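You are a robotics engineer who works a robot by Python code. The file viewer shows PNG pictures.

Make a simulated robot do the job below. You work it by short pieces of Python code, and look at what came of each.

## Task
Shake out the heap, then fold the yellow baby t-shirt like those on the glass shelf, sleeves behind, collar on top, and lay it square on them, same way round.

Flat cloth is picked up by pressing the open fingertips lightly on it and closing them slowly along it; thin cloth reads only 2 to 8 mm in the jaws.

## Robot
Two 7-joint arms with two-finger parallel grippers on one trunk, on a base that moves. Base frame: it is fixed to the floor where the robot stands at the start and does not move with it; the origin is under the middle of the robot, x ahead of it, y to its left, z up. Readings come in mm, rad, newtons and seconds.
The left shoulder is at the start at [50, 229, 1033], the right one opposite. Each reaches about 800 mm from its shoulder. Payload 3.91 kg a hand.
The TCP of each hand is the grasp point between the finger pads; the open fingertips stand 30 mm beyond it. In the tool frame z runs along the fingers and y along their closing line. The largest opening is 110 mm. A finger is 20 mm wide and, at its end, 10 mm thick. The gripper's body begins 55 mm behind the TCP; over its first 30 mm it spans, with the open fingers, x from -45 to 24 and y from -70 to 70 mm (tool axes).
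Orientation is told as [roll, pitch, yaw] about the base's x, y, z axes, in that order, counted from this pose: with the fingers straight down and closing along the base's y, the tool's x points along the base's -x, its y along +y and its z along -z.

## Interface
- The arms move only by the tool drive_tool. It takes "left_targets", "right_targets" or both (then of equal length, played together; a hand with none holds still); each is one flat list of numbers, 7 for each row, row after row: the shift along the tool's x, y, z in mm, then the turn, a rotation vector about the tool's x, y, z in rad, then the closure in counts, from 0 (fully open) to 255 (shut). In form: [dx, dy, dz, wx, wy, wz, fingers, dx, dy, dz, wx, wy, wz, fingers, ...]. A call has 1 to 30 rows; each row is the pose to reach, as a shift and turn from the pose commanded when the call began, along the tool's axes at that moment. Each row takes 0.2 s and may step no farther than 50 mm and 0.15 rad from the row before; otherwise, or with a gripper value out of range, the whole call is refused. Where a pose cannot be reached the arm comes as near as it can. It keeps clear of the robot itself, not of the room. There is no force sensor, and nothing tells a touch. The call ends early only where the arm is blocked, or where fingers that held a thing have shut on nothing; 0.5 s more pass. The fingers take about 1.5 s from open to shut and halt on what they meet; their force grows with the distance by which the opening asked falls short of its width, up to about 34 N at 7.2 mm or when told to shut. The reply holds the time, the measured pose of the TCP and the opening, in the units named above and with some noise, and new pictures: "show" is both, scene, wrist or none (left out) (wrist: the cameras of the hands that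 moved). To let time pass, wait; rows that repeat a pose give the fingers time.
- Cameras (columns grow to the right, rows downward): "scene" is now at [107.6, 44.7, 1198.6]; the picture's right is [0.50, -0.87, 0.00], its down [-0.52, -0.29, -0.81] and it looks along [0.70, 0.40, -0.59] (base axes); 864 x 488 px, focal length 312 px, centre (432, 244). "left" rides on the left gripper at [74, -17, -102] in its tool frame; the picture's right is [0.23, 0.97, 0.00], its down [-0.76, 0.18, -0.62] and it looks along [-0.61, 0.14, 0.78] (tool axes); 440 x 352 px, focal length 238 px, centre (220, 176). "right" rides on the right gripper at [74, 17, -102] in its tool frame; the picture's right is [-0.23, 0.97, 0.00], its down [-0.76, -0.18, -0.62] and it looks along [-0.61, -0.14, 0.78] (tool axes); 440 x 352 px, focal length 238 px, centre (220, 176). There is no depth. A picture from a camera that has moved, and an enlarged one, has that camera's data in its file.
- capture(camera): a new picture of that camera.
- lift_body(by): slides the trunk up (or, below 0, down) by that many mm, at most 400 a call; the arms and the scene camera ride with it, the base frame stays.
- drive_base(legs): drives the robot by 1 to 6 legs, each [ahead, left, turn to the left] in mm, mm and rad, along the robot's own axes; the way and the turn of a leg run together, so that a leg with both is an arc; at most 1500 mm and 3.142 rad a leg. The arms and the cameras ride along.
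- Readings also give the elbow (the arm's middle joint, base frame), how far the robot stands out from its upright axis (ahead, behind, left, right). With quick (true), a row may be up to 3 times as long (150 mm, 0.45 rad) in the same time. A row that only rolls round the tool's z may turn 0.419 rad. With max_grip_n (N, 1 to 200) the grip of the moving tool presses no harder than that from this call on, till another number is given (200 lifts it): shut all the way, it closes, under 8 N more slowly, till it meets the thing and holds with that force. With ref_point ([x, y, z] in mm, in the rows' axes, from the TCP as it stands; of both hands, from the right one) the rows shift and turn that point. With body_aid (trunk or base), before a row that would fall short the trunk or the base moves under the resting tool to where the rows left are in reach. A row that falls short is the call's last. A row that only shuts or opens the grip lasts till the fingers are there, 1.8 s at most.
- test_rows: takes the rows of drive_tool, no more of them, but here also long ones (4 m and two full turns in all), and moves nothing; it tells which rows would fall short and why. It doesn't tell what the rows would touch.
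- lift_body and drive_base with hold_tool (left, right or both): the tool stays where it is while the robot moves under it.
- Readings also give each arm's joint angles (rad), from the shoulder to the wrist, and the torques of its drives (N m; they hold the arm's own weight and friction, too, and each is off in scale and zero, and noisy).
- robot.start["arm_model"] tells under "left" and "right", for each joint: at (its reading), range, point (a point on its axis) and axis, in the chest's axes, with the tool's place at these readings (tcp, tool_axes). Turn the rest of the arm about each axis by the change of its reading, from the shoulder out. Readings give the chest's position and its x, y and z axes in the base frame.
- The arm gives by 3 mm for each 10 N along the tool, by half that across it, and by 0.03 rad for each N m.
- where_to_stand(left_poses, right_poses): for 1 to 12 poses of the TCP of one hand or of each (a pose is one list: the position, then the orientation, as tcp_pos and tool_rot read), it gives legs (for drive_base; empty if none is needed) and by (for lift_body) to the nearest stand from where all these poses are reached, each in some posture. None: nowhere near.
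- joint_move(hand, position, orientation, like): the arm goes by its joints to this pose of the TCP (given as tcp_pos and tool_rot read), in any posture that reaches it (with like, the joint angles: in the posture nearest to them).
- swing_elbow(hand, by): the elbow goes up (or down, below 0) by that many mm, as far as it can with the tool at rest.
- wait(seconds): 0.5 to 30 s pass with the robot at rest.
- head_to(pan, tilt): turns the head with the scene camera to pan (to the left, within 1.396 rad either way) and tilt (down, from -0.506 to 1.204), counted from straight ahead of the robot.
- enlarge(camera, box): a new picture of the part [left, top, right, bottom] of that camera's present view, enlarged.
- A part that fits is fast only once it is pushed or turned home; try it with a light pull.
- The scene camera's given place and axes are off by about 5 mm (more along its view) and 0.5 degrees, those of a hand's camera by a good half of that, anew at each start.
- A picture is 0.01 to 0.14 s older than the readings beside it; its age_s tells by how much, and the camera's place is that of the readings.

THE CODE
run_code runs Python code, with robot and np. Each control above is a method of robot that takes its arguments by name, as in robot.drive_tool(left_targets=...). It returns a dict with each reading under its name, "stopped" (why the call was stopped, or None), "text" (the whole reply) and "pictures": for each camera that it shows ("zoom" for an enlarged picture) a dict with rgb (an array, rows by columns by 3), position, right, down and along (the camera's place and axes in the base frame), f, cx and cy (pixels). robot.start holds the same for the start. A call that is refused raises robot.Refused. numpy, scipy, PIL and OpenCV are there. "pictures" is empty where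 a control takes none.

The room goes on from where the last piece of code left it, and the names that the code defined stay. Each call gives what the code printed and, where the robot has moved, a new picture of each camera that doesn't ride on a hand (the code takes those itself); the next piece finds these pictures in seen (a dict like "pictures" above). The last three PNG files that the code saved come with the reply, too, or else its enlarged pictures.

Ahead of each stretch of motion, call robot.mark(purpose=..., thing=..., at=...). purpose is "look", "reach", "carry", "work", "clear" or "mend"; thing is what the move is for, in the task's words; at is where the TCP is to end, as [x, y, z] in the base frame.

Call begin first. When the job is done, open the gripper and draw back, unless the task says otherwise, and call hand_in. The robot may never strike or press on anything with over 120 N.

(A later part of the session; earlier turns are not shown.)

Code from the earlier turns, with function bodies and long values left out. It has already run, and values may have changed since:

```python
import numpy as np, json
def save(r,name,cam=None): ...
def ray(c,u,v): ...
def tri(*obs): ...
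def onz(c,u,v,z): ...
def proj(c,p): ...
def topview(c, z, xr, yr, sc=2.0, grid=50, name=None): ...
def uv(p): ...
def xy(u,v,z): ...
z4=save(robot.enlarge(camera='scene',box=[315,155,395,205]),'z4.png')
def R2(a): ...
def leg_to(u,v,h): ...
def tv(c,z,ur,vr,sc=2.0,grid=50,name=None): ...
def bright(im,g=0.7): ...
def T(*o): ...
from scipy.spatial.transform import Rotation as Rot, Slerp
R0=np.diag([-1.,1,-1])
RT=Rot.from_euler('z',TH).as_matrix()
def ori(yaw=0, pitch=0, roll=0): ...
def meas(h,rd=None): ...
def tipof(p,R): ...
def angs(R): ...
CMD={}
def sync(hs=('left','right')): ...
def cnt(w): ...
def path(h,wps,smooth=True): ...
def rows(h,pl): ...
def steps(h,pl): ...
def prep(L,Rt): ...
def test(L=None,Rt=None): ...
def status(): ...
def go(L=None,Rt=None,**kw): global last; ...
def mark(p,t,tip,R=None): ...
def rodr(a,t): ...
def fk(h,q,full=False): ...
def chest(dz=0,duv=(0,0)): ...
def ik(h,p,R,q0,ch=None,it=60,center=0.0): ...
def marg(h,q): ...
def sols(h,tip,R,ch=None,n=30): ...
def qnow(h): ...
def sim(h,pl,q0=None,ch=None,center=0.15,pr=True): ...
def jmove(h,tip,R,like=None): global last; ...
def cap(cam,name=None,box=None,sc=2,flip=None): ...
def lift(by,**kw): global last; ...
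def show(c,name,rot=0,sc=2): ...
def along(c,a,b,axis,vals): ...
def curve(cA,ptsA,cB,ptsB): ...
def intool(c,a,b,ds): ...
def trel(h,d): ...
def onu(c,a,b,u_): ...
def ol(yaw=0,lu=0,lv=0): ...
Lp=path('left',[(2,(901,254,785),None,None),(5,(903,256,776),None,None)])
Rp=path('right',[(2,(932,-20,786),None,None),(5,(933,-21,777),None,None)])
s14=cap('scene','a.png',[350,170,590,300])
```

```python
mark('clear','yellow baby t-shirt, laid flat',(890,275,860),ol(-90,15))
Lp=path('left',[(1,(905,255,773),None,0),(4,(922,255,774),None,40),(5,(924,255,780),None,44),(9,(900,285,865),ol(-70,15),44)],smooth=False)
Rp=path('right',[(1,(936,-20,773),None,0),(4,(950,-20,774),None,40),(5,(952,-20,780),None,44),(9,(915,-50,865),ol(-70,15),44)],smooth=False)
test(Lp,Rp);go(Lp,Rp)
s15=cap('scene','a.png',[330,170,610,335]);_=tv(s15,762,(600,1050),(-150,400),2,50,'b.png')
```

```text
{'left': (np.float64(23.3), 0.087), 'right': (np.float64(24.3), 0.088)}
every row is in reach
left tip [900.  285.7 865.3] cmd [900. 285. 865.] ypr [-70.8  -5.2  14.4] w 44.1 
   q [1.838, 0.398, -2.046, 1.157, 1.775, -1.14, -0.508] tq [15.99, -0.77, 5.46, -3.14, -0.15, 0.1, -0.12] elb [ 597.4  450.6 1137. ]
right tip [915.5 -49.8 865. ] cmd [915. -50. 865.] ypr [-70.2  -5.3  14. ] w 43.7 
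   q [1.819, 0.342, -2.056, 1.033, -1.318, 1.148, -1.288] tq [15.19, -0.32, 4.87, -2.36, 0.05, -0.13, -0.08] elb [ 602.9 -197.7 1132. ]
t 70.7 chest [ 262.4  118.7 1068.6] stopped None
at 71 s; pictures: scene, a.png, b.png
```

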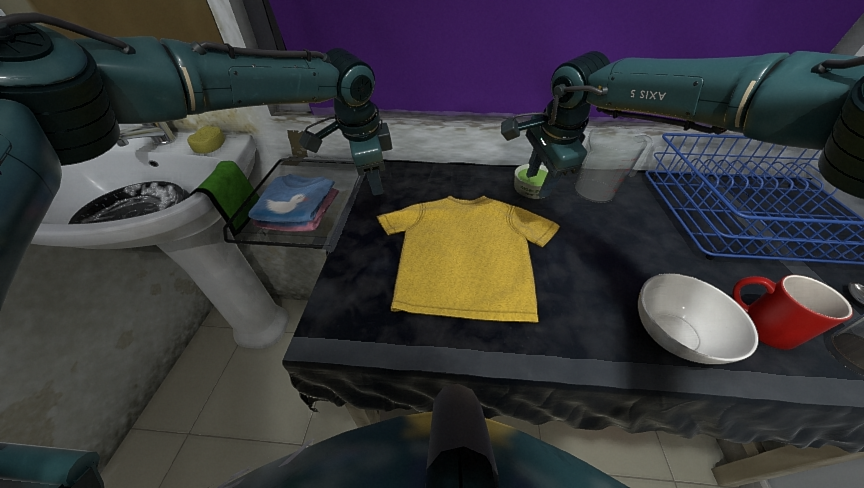

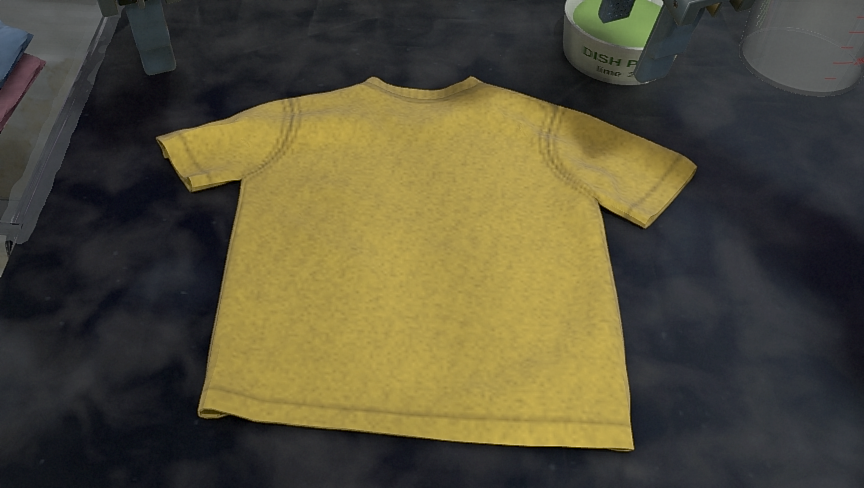

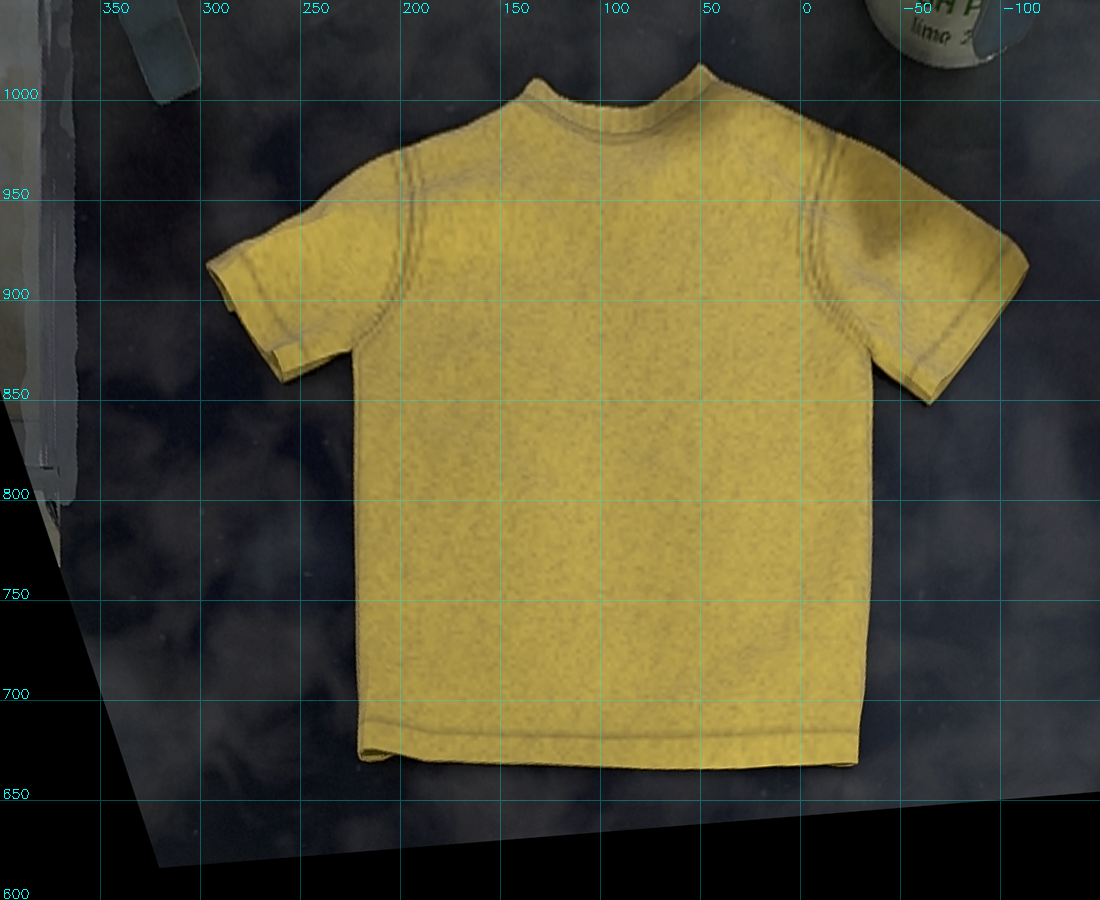

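```python
s16=cap('scene','a.png',[235,165,355,240]);_=tv(s16,795,(800,1070),(360,630),3.5,20,'b.png')
_=tv(z4,795,(800,1070),(360,630),3.5,20,'c.png')
```

```text
at 71 s; pictures: a.png, b.png, c.png
```

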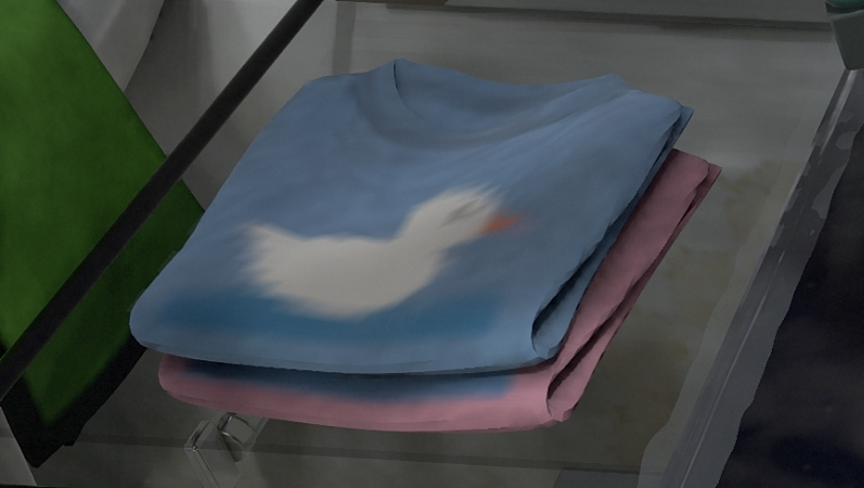

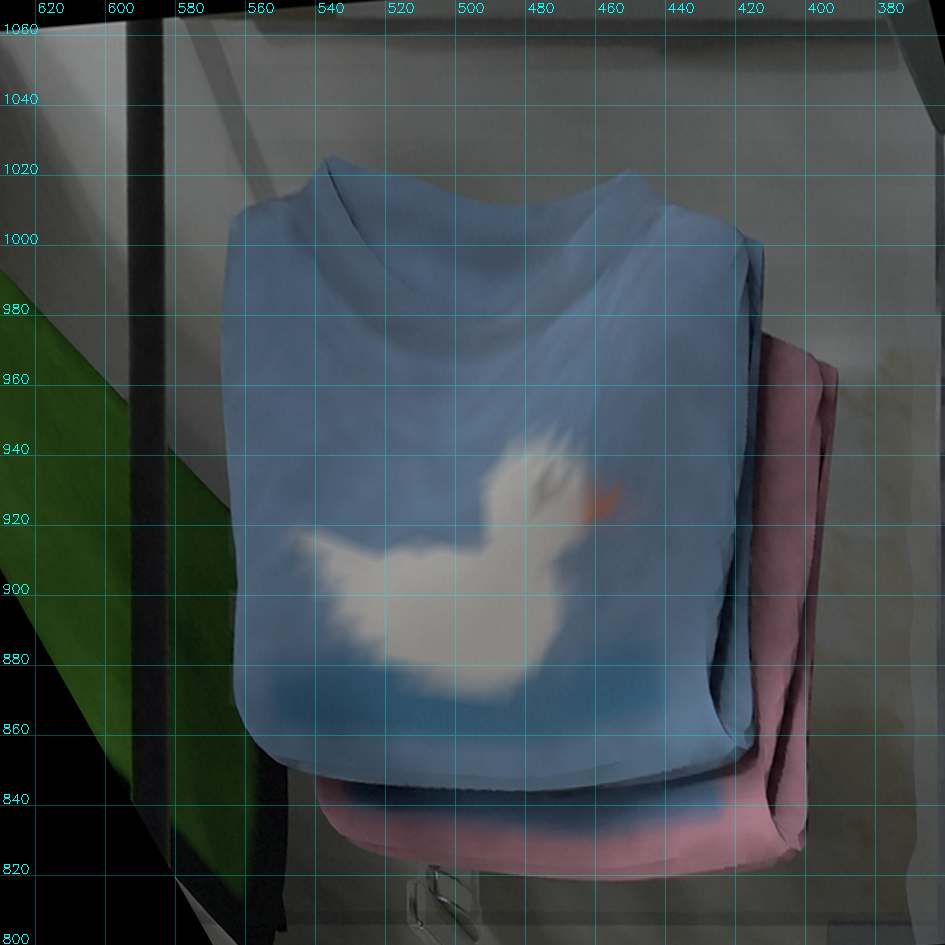

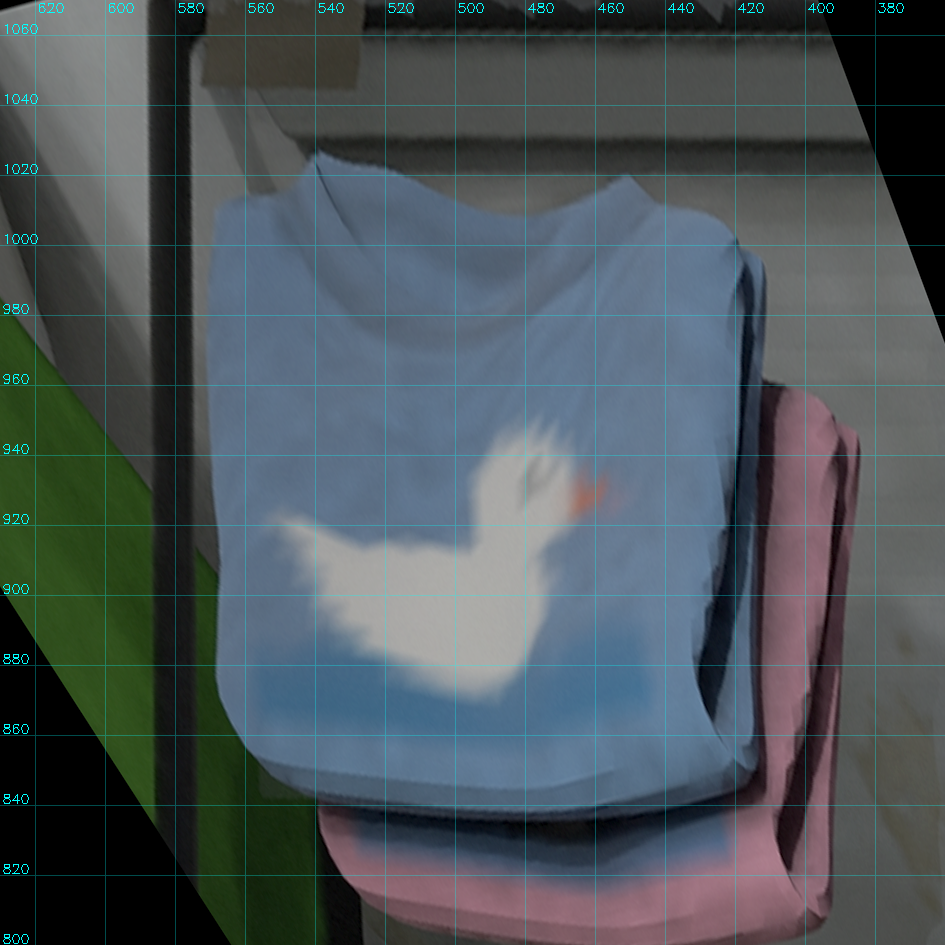

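```python
def olc(yaw,lean=0,side=0):
    # yaw about vertical, then lean about the hand's own closing axis (fingers toward the hand's forward), then side lean toward +v
    return RT@Rot.from_euler('x',side,degrees=True).as_matrix()@Rot.from_euler('ZY',[yaw,-lean],degrees=True).as_matrix()@R0
def segd(a,b,c,d):
    t=np.linspace(0,1,12)[:,None];A=a+(b-a)*t;B=c+(d-c)*t
    return np.linalg.norm(A[:,None]-B[None],axis=2).min()
def caps(h,q,ch=None):
    c,Rc=ch or chest();P,RR,pts,_=fk(h,q,True);W=lambda x:c+Rc@x
    T_=lambda x:W(P+RR@np.array(x,float));sy=-17 if h=='left' else 17
    return [(W(pts[1]),W(pts[3]),60),(W(pts[3]),W(pts[5]),45),(W(pts[5]),T_((0,0,-90)),45),(T_((-10,-45,-80)),T_((-10,45,-80)),38),(T_((74,sy,-102)),T_((74,sy,-120)),25),(T_((0,0,-55)),T_((0,0,25)),15)]
def both(Lp,Rp,ql=None,qr=None):
    ql=qnow('left') if ql is None else ql;qr=qnow('right') if qr is None else qr;out=[];er=0;mm=9
    for (pl,Rl,_),(pr,Rr,_) in zip(Lp,Rp):
        ql,e1,_=ik('left',pl,Rl,ql,None,22,.1);qr,e2,_=ik('right',pr,Rr,qr,None,22,.1);er=max(er,e1,e2);mm=min(mm,marg('left',ql),marg('right',qr))
        out.append(round(min(segd(a,b,c,d)-r1-r2 for a,b,r1 in caps('left',ql) for c,d,r2 in caps('right',qr))))
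    print('gaps',out,'err',round(er,1),'marg',round(mm,2),ql.round(2),qr.round(2));return ql,qr
LA=olc(33,12);RA=olc(0,12)
Lp=path('left',[(7,(897,275,845),None,38),(14,(897,262,778),LA,32)]);Lp=[(p,R,w) for (p,_,w),R in zip(Lp,[x[1] for x in path('left',[(13,None,LA,None),(14,None,None,None)])])]
def path2(h,wps,rws):
    a=path(h,wps);b=path(h,[(t,None,R,None) for t,R in rws])
    return [(p+30*R[:,2]-30*R2_[:,2],R2_,w) for (p,R,w),(_,R2_,_) in zip(a,b)]
Lp=path2('left',[(8,(897,272,835),None,34),(15,(897,263,778),None,32)],[(14,LA),(15,LA)])
Rp=path2('right',[(6,(790,70,860),None,34),(11,(700,188,815),None,30),(15,(690,204,778),None,30)],[(12,RA),(15,RA)])
test(Lp,Rp);ql,qr=both(Lp,Rp)
sv=dict(CMD);CMD['left']=Lp[-1][:2];CMD['right']=Rp[-1][:2]
L2=path2('left',[(5,(905,215,815),None,0),(9,(905,160,835),None,0),(14,(905,92,780),None,0)],[(14,olc(-25,18))])
R2p=path2('right',[(5,(690,182,783),None,0),(9,(690,165,792),None,0),(14,(690,143,774),None,0)],[(14,olc(0,12,32))])
both(L2,R2p,ql,qr);CMD.update(sv)
```

```text
{'left': (np.float64(10.1), 0.128), 'right': (np.float64(37.5), 0.102)}
every row is in reach
gaps [149, 127, 112, 106, 83, 65, 57, 42, 23, 29, 46, 60, 68, 66, 65] err 0.0 marg 0.37 [ 1.54  0.26 -1.81  0.94  1.49 -1.29  1.3 ] [ 1.62 -0.03 -1.86  1.55 -1.73  1.28 -1.52]
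gaps [73, 77, 75, 73, 70, 68, 66, 64, 62, 60, 57, 55, 53, 52] err 0.0 marg 0.37 [ 1.45 -0.03 -1.65  0.75  1.43 -1.14  0.39] [ 1.38  0.56 -1.72  1.94 -1.99  0.83 -1.59]
at 71 s; pictures: scene
```

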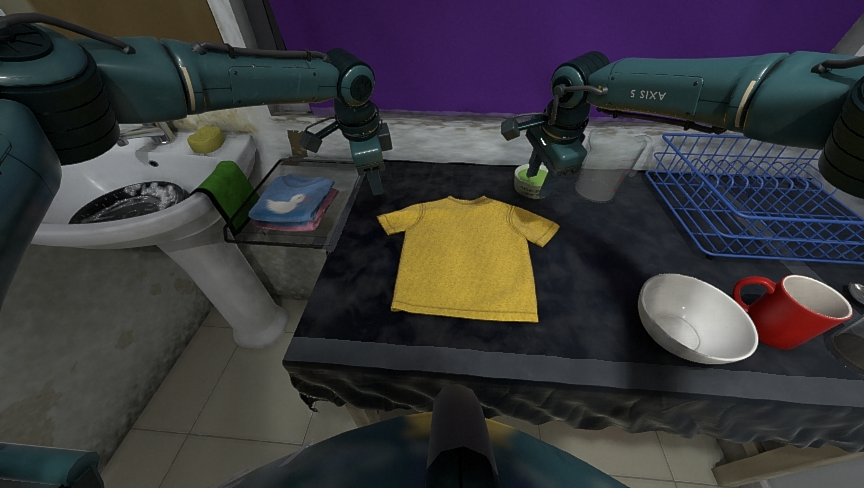

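```python
Rp=path2('right',[(6,(745,45,860),None,34),(11,(692,180,815),None,30),(15,(690,204,778),None,30)],[(12,RA),(15,RA)])
test(Lp,Rp);both(Lp,Rp)
mark('reach','yellow baby t-shirt, left sleeve and left hem corner',(897,263,760),LA)
go(Lp,Rp)
r11=cap('right','b.png');l11=cap('left','c.png')
```

```text
{'left': (np.float64(10.1), 0.128), 'right': (np.float64(38.3), 0.102)}
every row is in reach
gaps [157, 145, 143, 135, 119, 109, 101, 75, 50, 45, 54, 65, 72, 67, 65] err 0.0 marg 0.37 [ 1.54  0.26 -1.81  0.94  1.49 -1.29  1.3 ] [ 1.62 -0.03 -1.87  1.55 -1.73  1.28 -1.52]
left tip [897.8 264.2 778.3] cmd [897. 263. 778.] ypr [ 33.1 -12.1   0.2] w 33.5 
   q [1.682, 0.197, -2.136, 0.937, 1.785, -1.15, 1.292] tq [17.09, -0.06, 4.36, -3.0, -0.25, 0.05, -0.12] elb [ 619.5  391.5 1089.9]
right tip [690.4 203.9 776.2] cmd [690. 204. 778.] ypr [  0.2 -12.2  -0.2] w 30.8 
   q [1.798, -0.101, -2.054, 1.552, -1.545, 1.087, -1.506] tq [11.53, 1.17, 4.59, -1.51, -0.18, -0.13, -0.07] elb [ 612.6  -61.8 1126.9]
t 74.0 chest [ 262.3  118.5 1066.8] stopped None
at 74 s; pictures: scene, b.png, c.png
```

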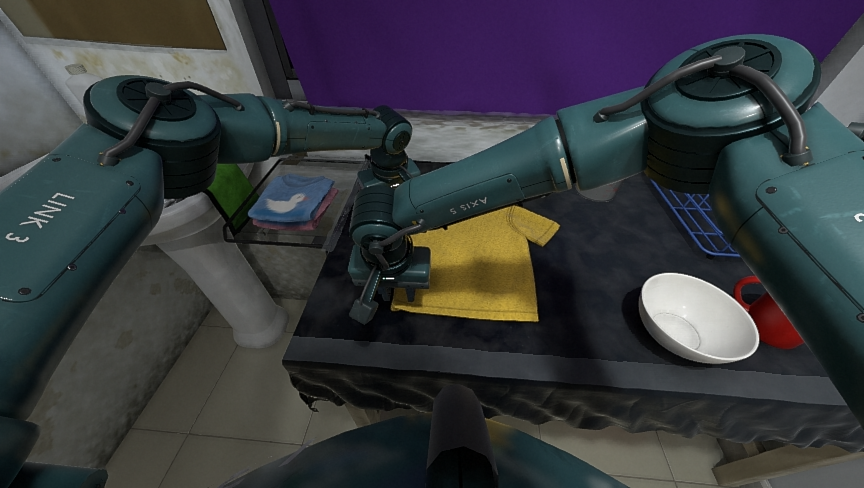

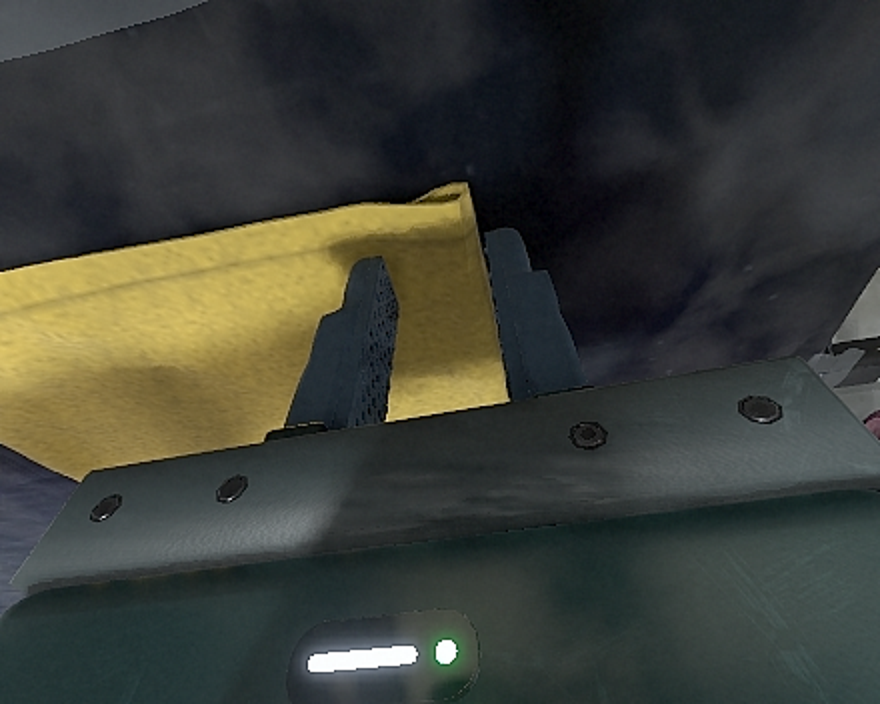

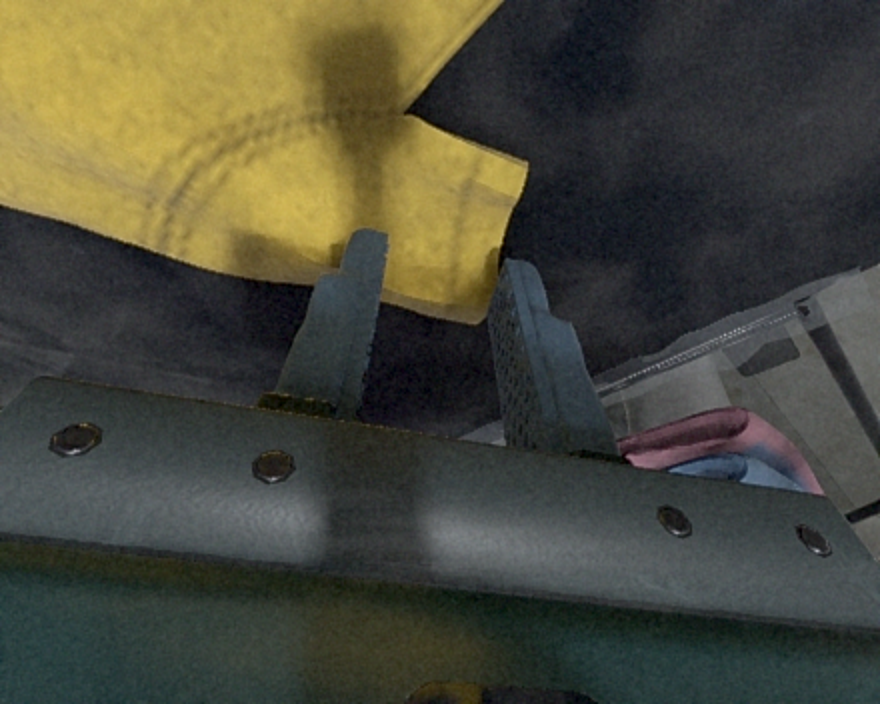

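```python
for z in (757,762,767):
    print(z,'R hem corner',uv(onz(r11,467/2,183/2,z)),'edge',uv(onz(r11,482/2,260/2,z)),uv(onz(r11,506/2,400/2,z)),'hem',uv(onz(r11,100/2,253/2,z)),'tape',uv(onz(r11,100/2,38/2,z)))
    print(z,'L sl',uv(onz(l11,527/2,161/2,z)),uv(onz(l11,480/2,322/2,z)),uv(onz(l11,503/2,240/2,z)),'pit',uv(onz(l11,405/2,113/2,z)))
print(T((l11,405/2,113/2),(s15,242,179)),T((l11,527/2,161/2),(s15,191,191)),T((l11,480/2,322/2),(s15,157,138)),T((r11,467/2,183/2),(s15,199,416)))
```

```text
757 R hem corner [671.1 218.5 757. ] edge [702.2 218.5 757. ] [794.5 216.7 757. ] hem [666.3  94.  757. ] tape [612.6 140.5 757. ]
757 L sl [860.1 260.6 757. ] [915.5 304.5 757. ] [883.1 278.3 757. ] pit [876.4 226.3 757. ]
762 R hem corner [668.1 218.7 762. ] edge [698.  218.6 762. ] [786.8 216.9 762. ] hem [663.4  98.8 762. ] tape [611.7 143.6 762. ]
762 L sl [858.7 258.  762. ] [912.2 300.3 762. ] [880.8 275.2 762. ] pit [874.5 225.  762. ]
767 R hem corner [665.  218.8 767. ] edge [693.8 218.7 767. ] [779.1 217.1 767. ] hem [660.5 103.7 767. ] tape [610.8 146.6 767. ]
767 L sl [857.4 255.6 767. ] [908.8 296.3 767. ] [878.7 272.1 767. ] pit [872.5 223.9 767. ]
(array([873.6, 223.9, 764.1]), [0.6, 0.6]) (array([858.7, 258.3, 762.6]), [0.5, 0.5]) (array([905.5, 292.4, 771.8]), [0.1, 0.1]) (array([665.6, 218.7, 767.8]), [0.9, 0.9])
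at 74 s; pictures: none, as the robot has not moved
```

```python
go(path('left',[(2,(894,258,767),None,None),(4,(894,258,759),None,None)]),path('right',[(2,(690,201,768),None,None),(4,(690,201,760),None,None)]))
r11=cap('right','b.png',[130,60,310,200]);l11=cap('left','c.png',[130,50,310,190])
```

```text
left tip [894.  259.1 759.2] cmd [894. 258. 759.] ypr [ 32.8 -12.1   0.3] w 31.6 
   q [1.648, 0.185, -2.14, 0.932, 1.763, -1.126, 1.309] tq [17.04, 0.7, 4.29, -3.05, -0.16, -0.03, -0.06] elb [ 620.4  387.2 1079.9]
right tip [690.6 200.6 759.4] cmd [690. 201. 760.] ypr [  0.2 -12.2  -0.1] w 30.8 
   q [1.768, -0.103, -2.08, 1.546, -1.574, 1.063, -1.492] tq [11.35, 1.08, 4.36, -1.34, -0.1, 0.02, -0.1] elb [ 614.7  -61.3 1117. ]
t 75.4 chest [ 262.2  118.5 1066.8] stopped None
at 75 s; pictures: scene, b.png, c.png
```

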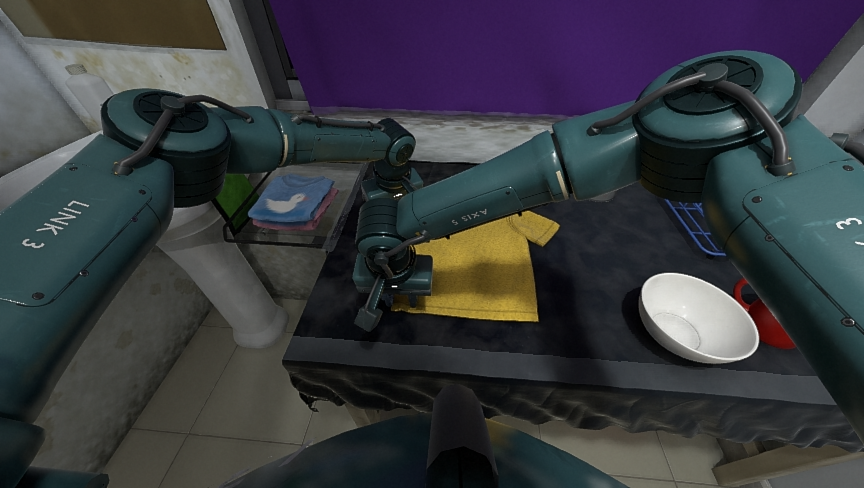

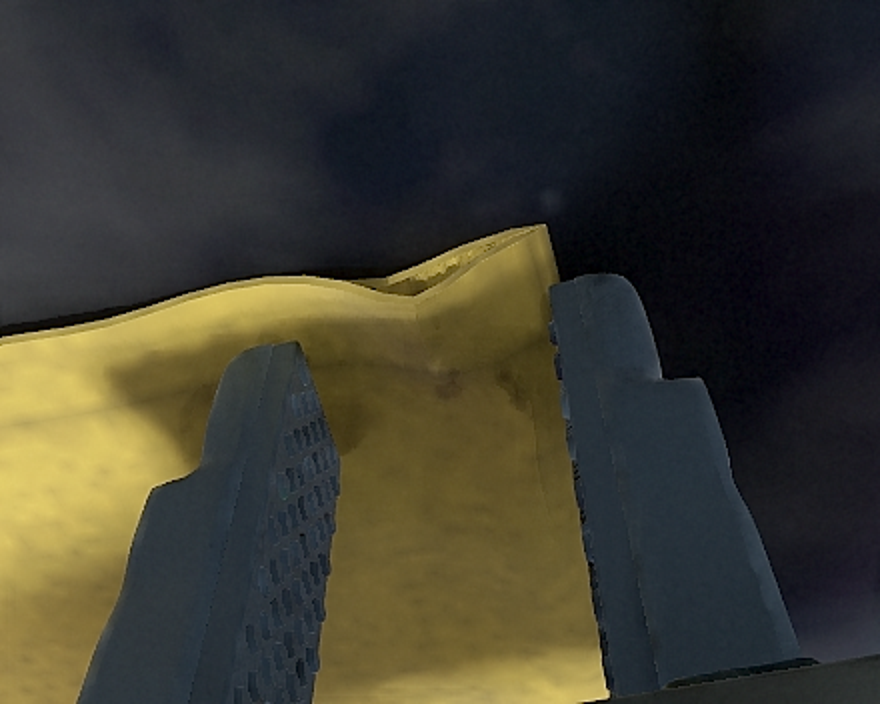

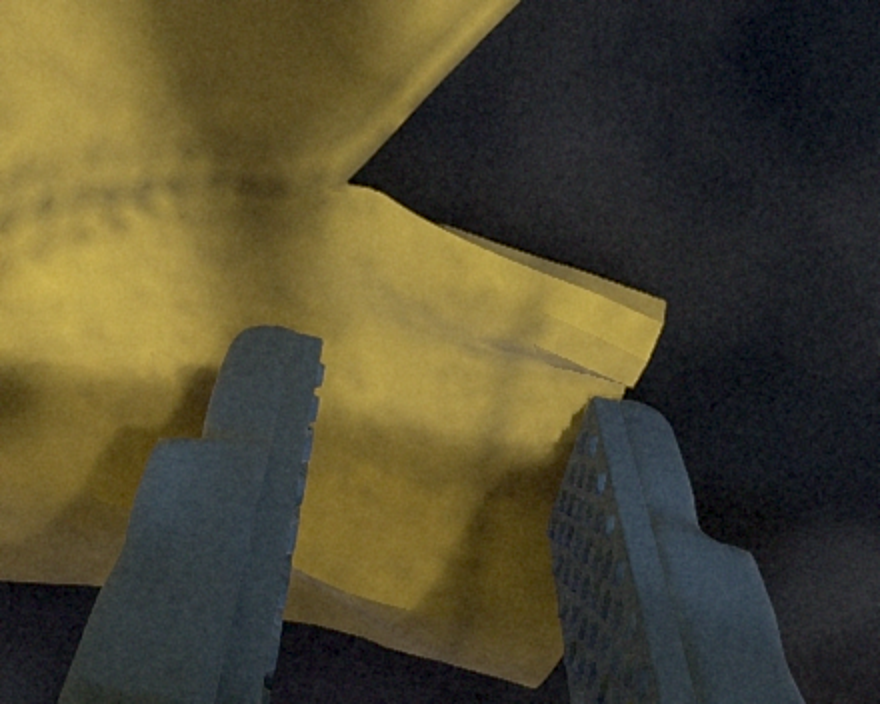

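```python
go(path('left',[(1,(894,258,757),None,32),(7,(898,252,757),None,0),(9,None,None,0)],smooth=False),path('right',[(1,(690,201,758),None,30),(7,(690,193,758),None,0),(9,None,None,0)],smooth=False))
r11=cap('right','b.png',[130,60,310,200]);l11=cap('left','c.png',[130,50,310,190])
```

```text
left tip [897.4 253.7 757.5] cmd [898. 252. 757.] ypr [ 33.  -12.2   0.3] w 4.7 
   q [1.632, 0.161, -2.131, 0.89, 1.765, -1.131, 1.299] tq [15.99, 0.03, 3.84, -2.64, -0.12, 0.13, -0.07] elb [ 621.6  379.7 1075.1]
right tip [690.3 193.3 758.9] cmd [690. 193. 758.] ypr [  0.2 -12.1  -0.1] w 3.9 
   q [1.772, -0.082, -2.086, 1.567, -1.58, 1.058, -1.492] tq [10.11, 1.31, 3.24, -1.01, 0.03, 0.2, -0.1] elb [ 615.   -68.5 1118.1]
t 77.3 chest [ 261.8  118.6 1066.8] stopped None
at 77 s; pictures: scene, b.png, c.png
```

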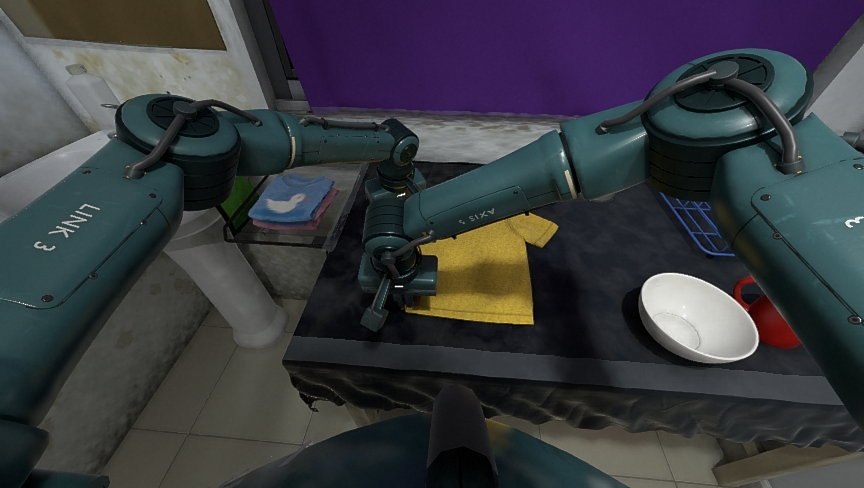

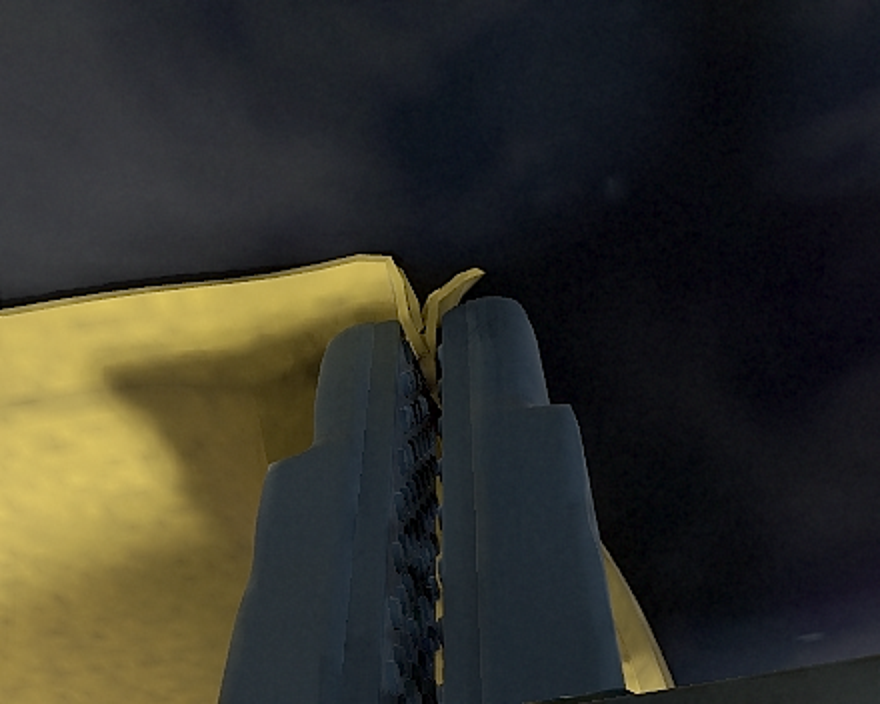

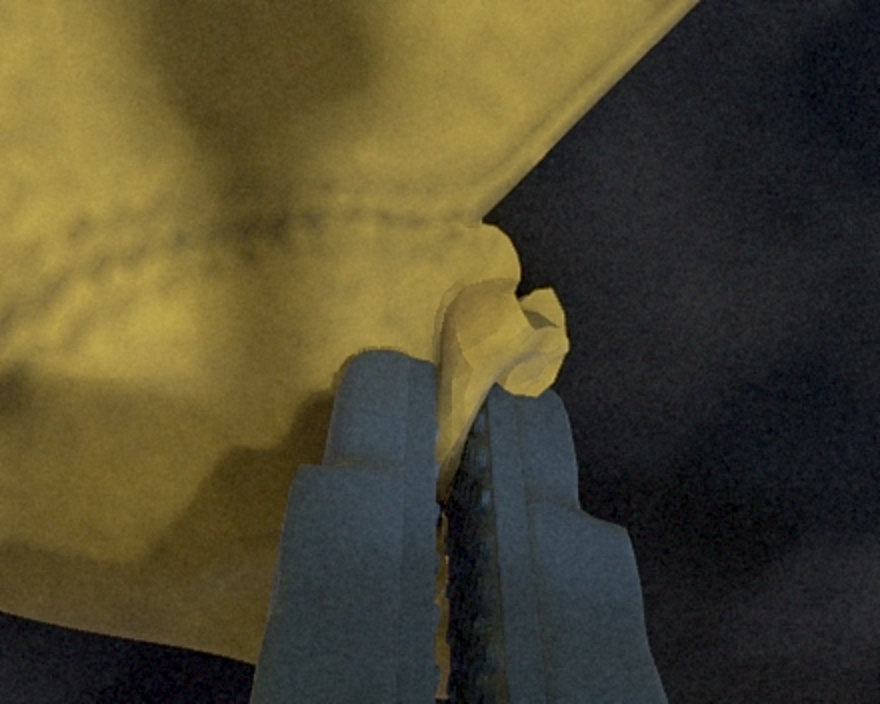

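```python
L2=path2('left',[(2,(899,244,780),None,0),(5,(901,210,818),None,0),(8,(902,168,833),None,0),(11,(902,125,812),None,0),(14,(902,100,776),None,0)],[(1,LA),(14,olc(-22,18))])
R2p=path2('right',[(2,(690,191,769),None,0),(5,(690,183,783),None,0),(8,(690,172,789),None,0),(11,(690,160,784),None,0),(14,(690,151,773),None,0)],[(2,RA),(14,olc(0,12,32))])
test(L2,R2p);both(L2,R2p)
mark('work','yellow baby t-shirt, fold left side and sleeve behind',(902,100,776),olc(-22,18))
go(L2,R2p)
r11=cap('right','b.png');l11=cap('left','c.png');s17=cap('scene','a.png',[330,170,610,335])
```

```text
{'left': (np.float64(18.3), 0.074), 'right': (np.float64(6.5), 0.047)}
every row is in reach
gaps [65, 67, 74, 74, 71, 69, 67, 65, 62, 58, 54, 51, 49, 48] err 0.0 marg 0.35 [ 1.48 -0.   -1.73  0.8   1.47 -1.11  0.47] [ 1.44  0.53 -1.79  1.93 -1.98  0.78 -1.55]
left tip [902.2 101.2 775.5] cmd [902. 100. 776.] ypr [-22.1 -18.1   0.4] w 4.3 
   q [1.588, -0.033, -1.998, 0.81, 1.733, -0.995, 0.475] tq [17.02, 0.48, 4.27, -2.34, -0.18, 0.35, -0.02] elb [ 621.9  318.7 1065. ]
right tip [690.3 149.6 772.3] cmd [690. 151. 773.] ypr [ -6.2 -10.1  32.4] w 3.5 
   q [1.691, 0.44, -2.089, 1.927, -1.932, 0.545, -1.396] tq [10.89, -0.25, 5.23, 0.6, -0.11, -0.57, -0.1] elb [ 598.4 -227.4 1093. ]
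t 80.6 chest [ 262.2  118.8 1068.4] stopped None
at 81 s; pictures: scene, b.png, c.png, a.png
```

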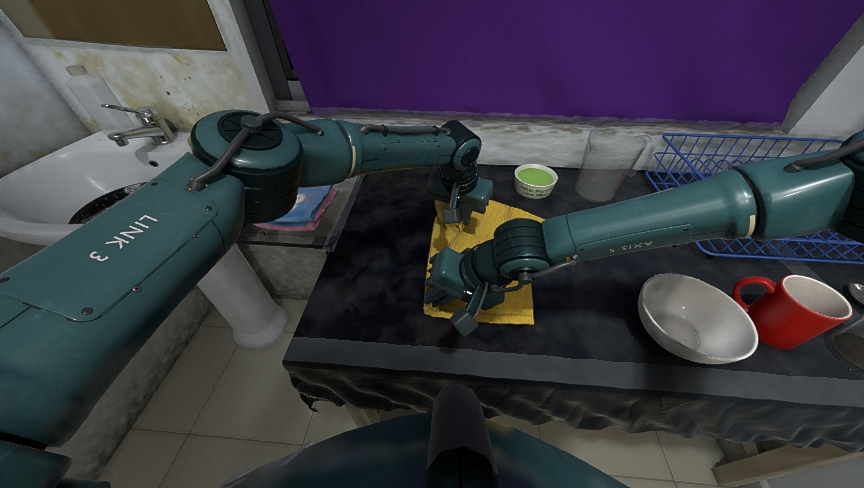

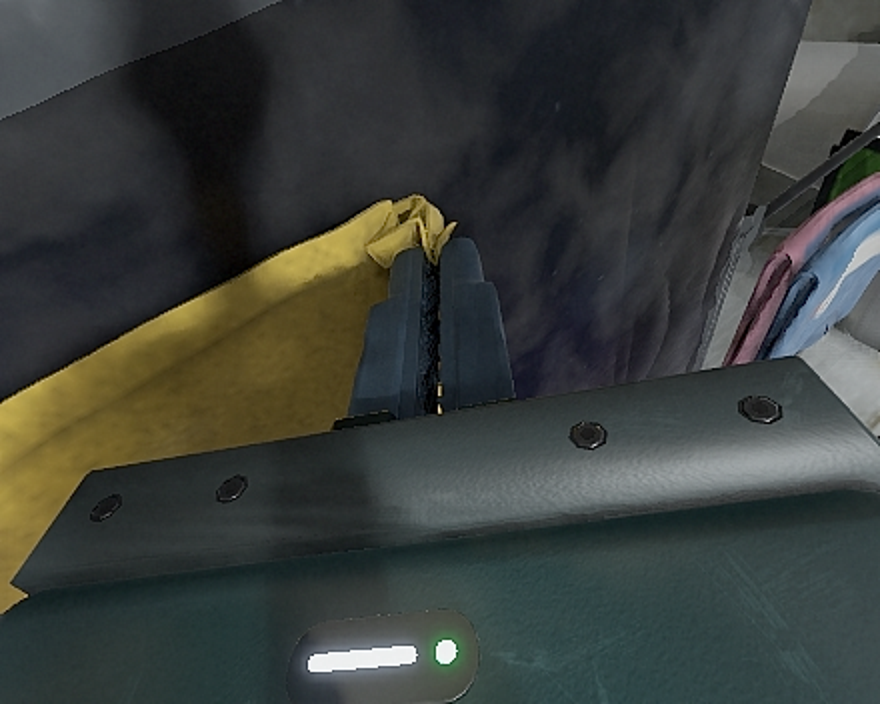

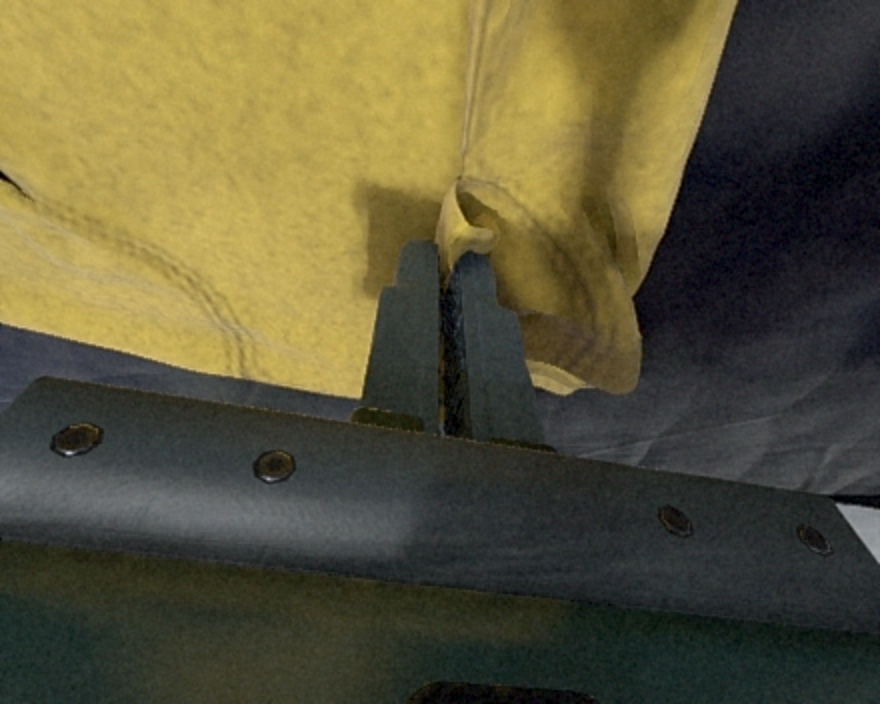

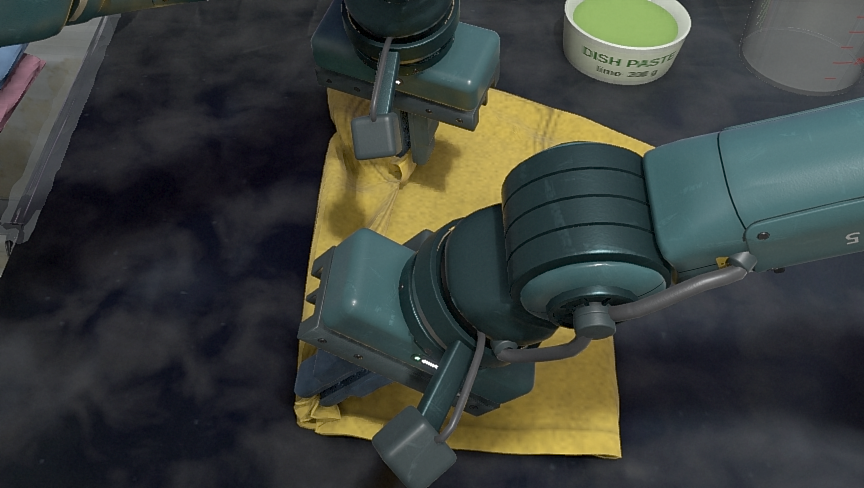

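```python
_=tv(s17,765,(600,1050),(-150,300),2,25,'a.png')
r12=cap('right','b.png',[160,75,260,155]);s18=cap('scene','c.png',[410,285,470,325])
```

```text
at 81 s; pictures: a.png, b.png, c.png
```

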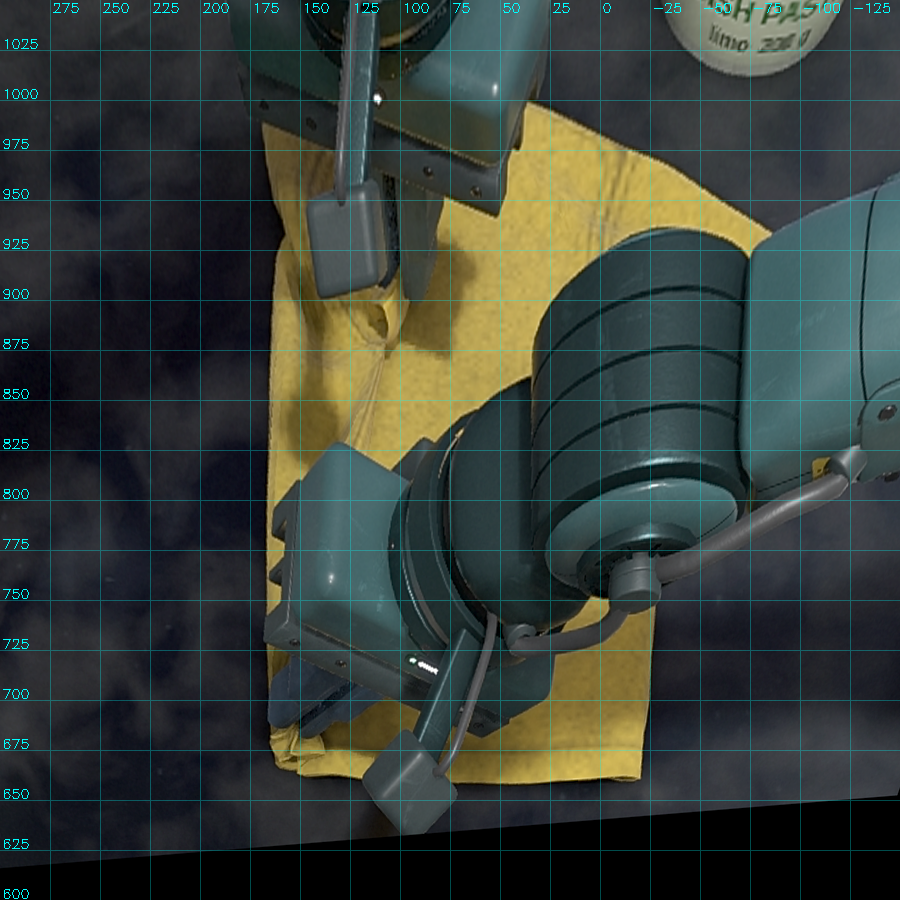

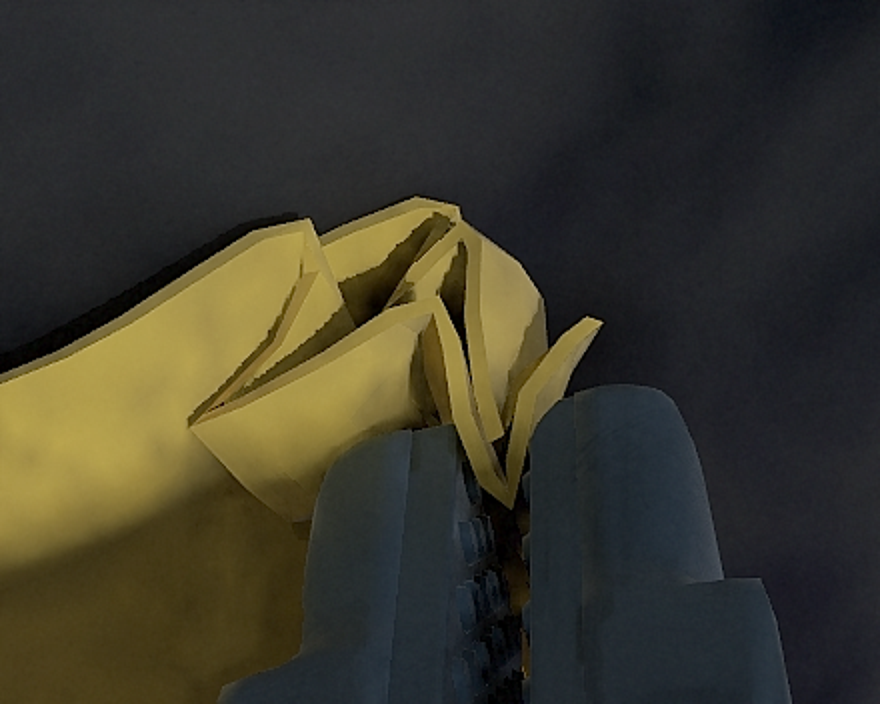

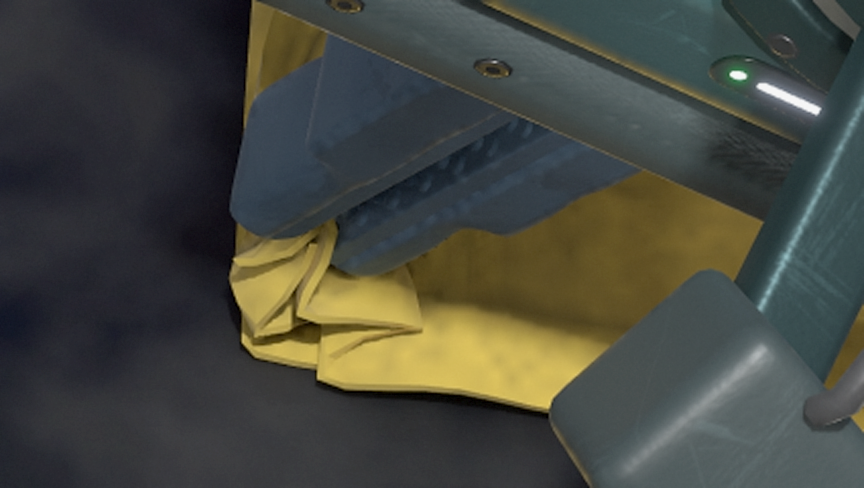

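```python
mark('clear','yellow baby t-shirt, left fold',(860,130,880))
L2=path2('left',[(3,(906,90,777),None,26),(6,(915,66,779),None,30),(8,(912,62,805),None,30),(15,(850,170,885),None,30)],[(7,olc(-22,18)),(15,olc(-5,12))])
R2p=path2('right',[(3,(690,148,779),None,22),(6,(690,122,779),None,26),(8,(690,100,800),None,28),(15,(750,-90,870),None,32)],[(3,olc(0,12,28)),(7,olc(0,12,20)),(15,olc(-33,12,0))])
test(L2,R2p);both(L2,R2p)
go(L2,R2p)
s17=cap('scene','a.png',[370,180,590,335]);_=tv(s17,765,(620,1050),(-150,250),2.2,25,'b.png')
```

```text
{'left': (np.float64(31.9), 0.039), 'right': (np.float64(40.4), 0.084)}
every row is in reach
gaps [49, 50, 52, 55, 57, 55, 57, 57, 51, 39, 28, 27, 47, 74, 110] err 0.0 marg 0.19 [ 1.7   0.26 -1.68  1.22  1.56 -1.41  0.88] [ 1.85  0.76 -1.88  1.83 -1.61  1.42 -1.5 ]
left tip [849.9 170.4 885. ] cmd [850. 170. 885.] ypr [ -5.3 -12.1  -0. ] w 28.5 
   q [1.894, 0.209, -2.007, 1.225, 1.84, -1.211, 0.855] tq [15.31, 0.3, 5.7, -3.39, -0.08, -0.02, -0.11] elb [ 606.5  393.7 1157.2]
right tip [751.  -89.9 869.6] cmd [750. -90. 870.] ypr [-32.9 -11.9   0. ] w 31.6 
   q [2.07, 0.677, -2.164, 1.831, -1.47, 1.237, -1.513] tq [11.16, -2.44, 4.96, -1.4, -0.23, -0.08, -0.04] elb [ 538.8 -291.5 1178.2]
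t 84.3 chest [ 262.4  118.7 1067.4] stopped None
at 84 s; pictures: scene, a.png, b.png
```

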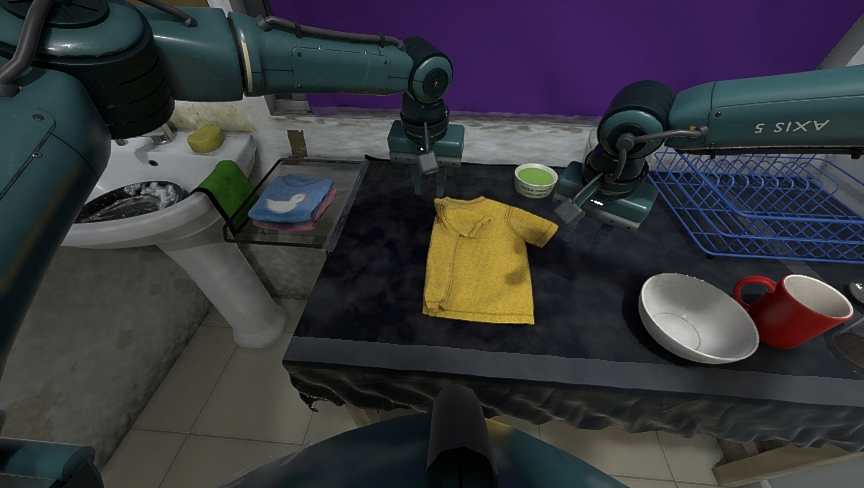

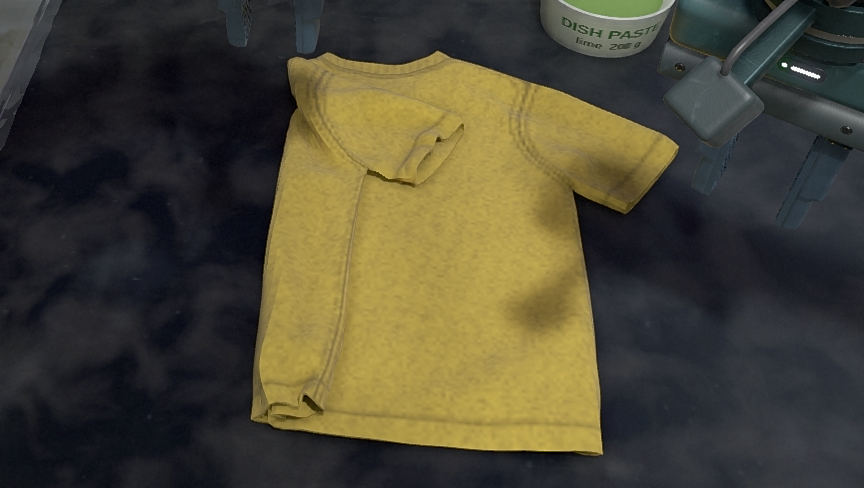

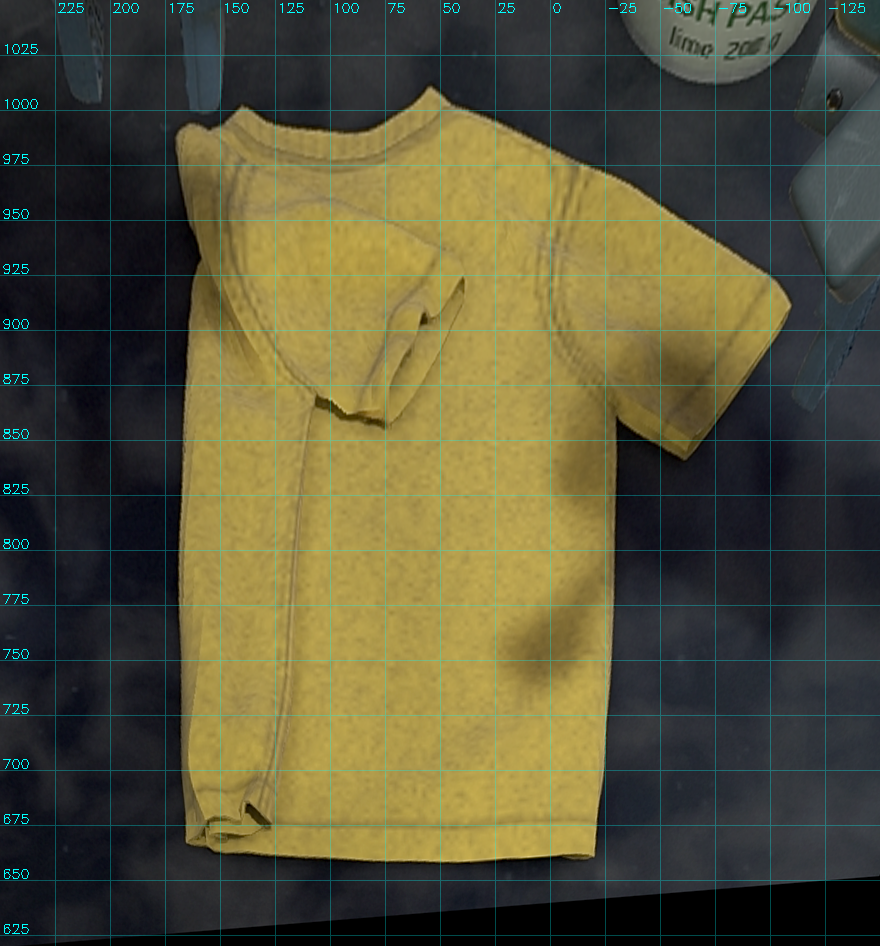

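```python
s18=cap('scene','a.png',[410,285,470,325]);s19=cap('scene','b.png',[420,190,510,250]);l12=cap('left','c.png')
```

```text
at 84 s; pictures: a.png, b.png, c.png
```

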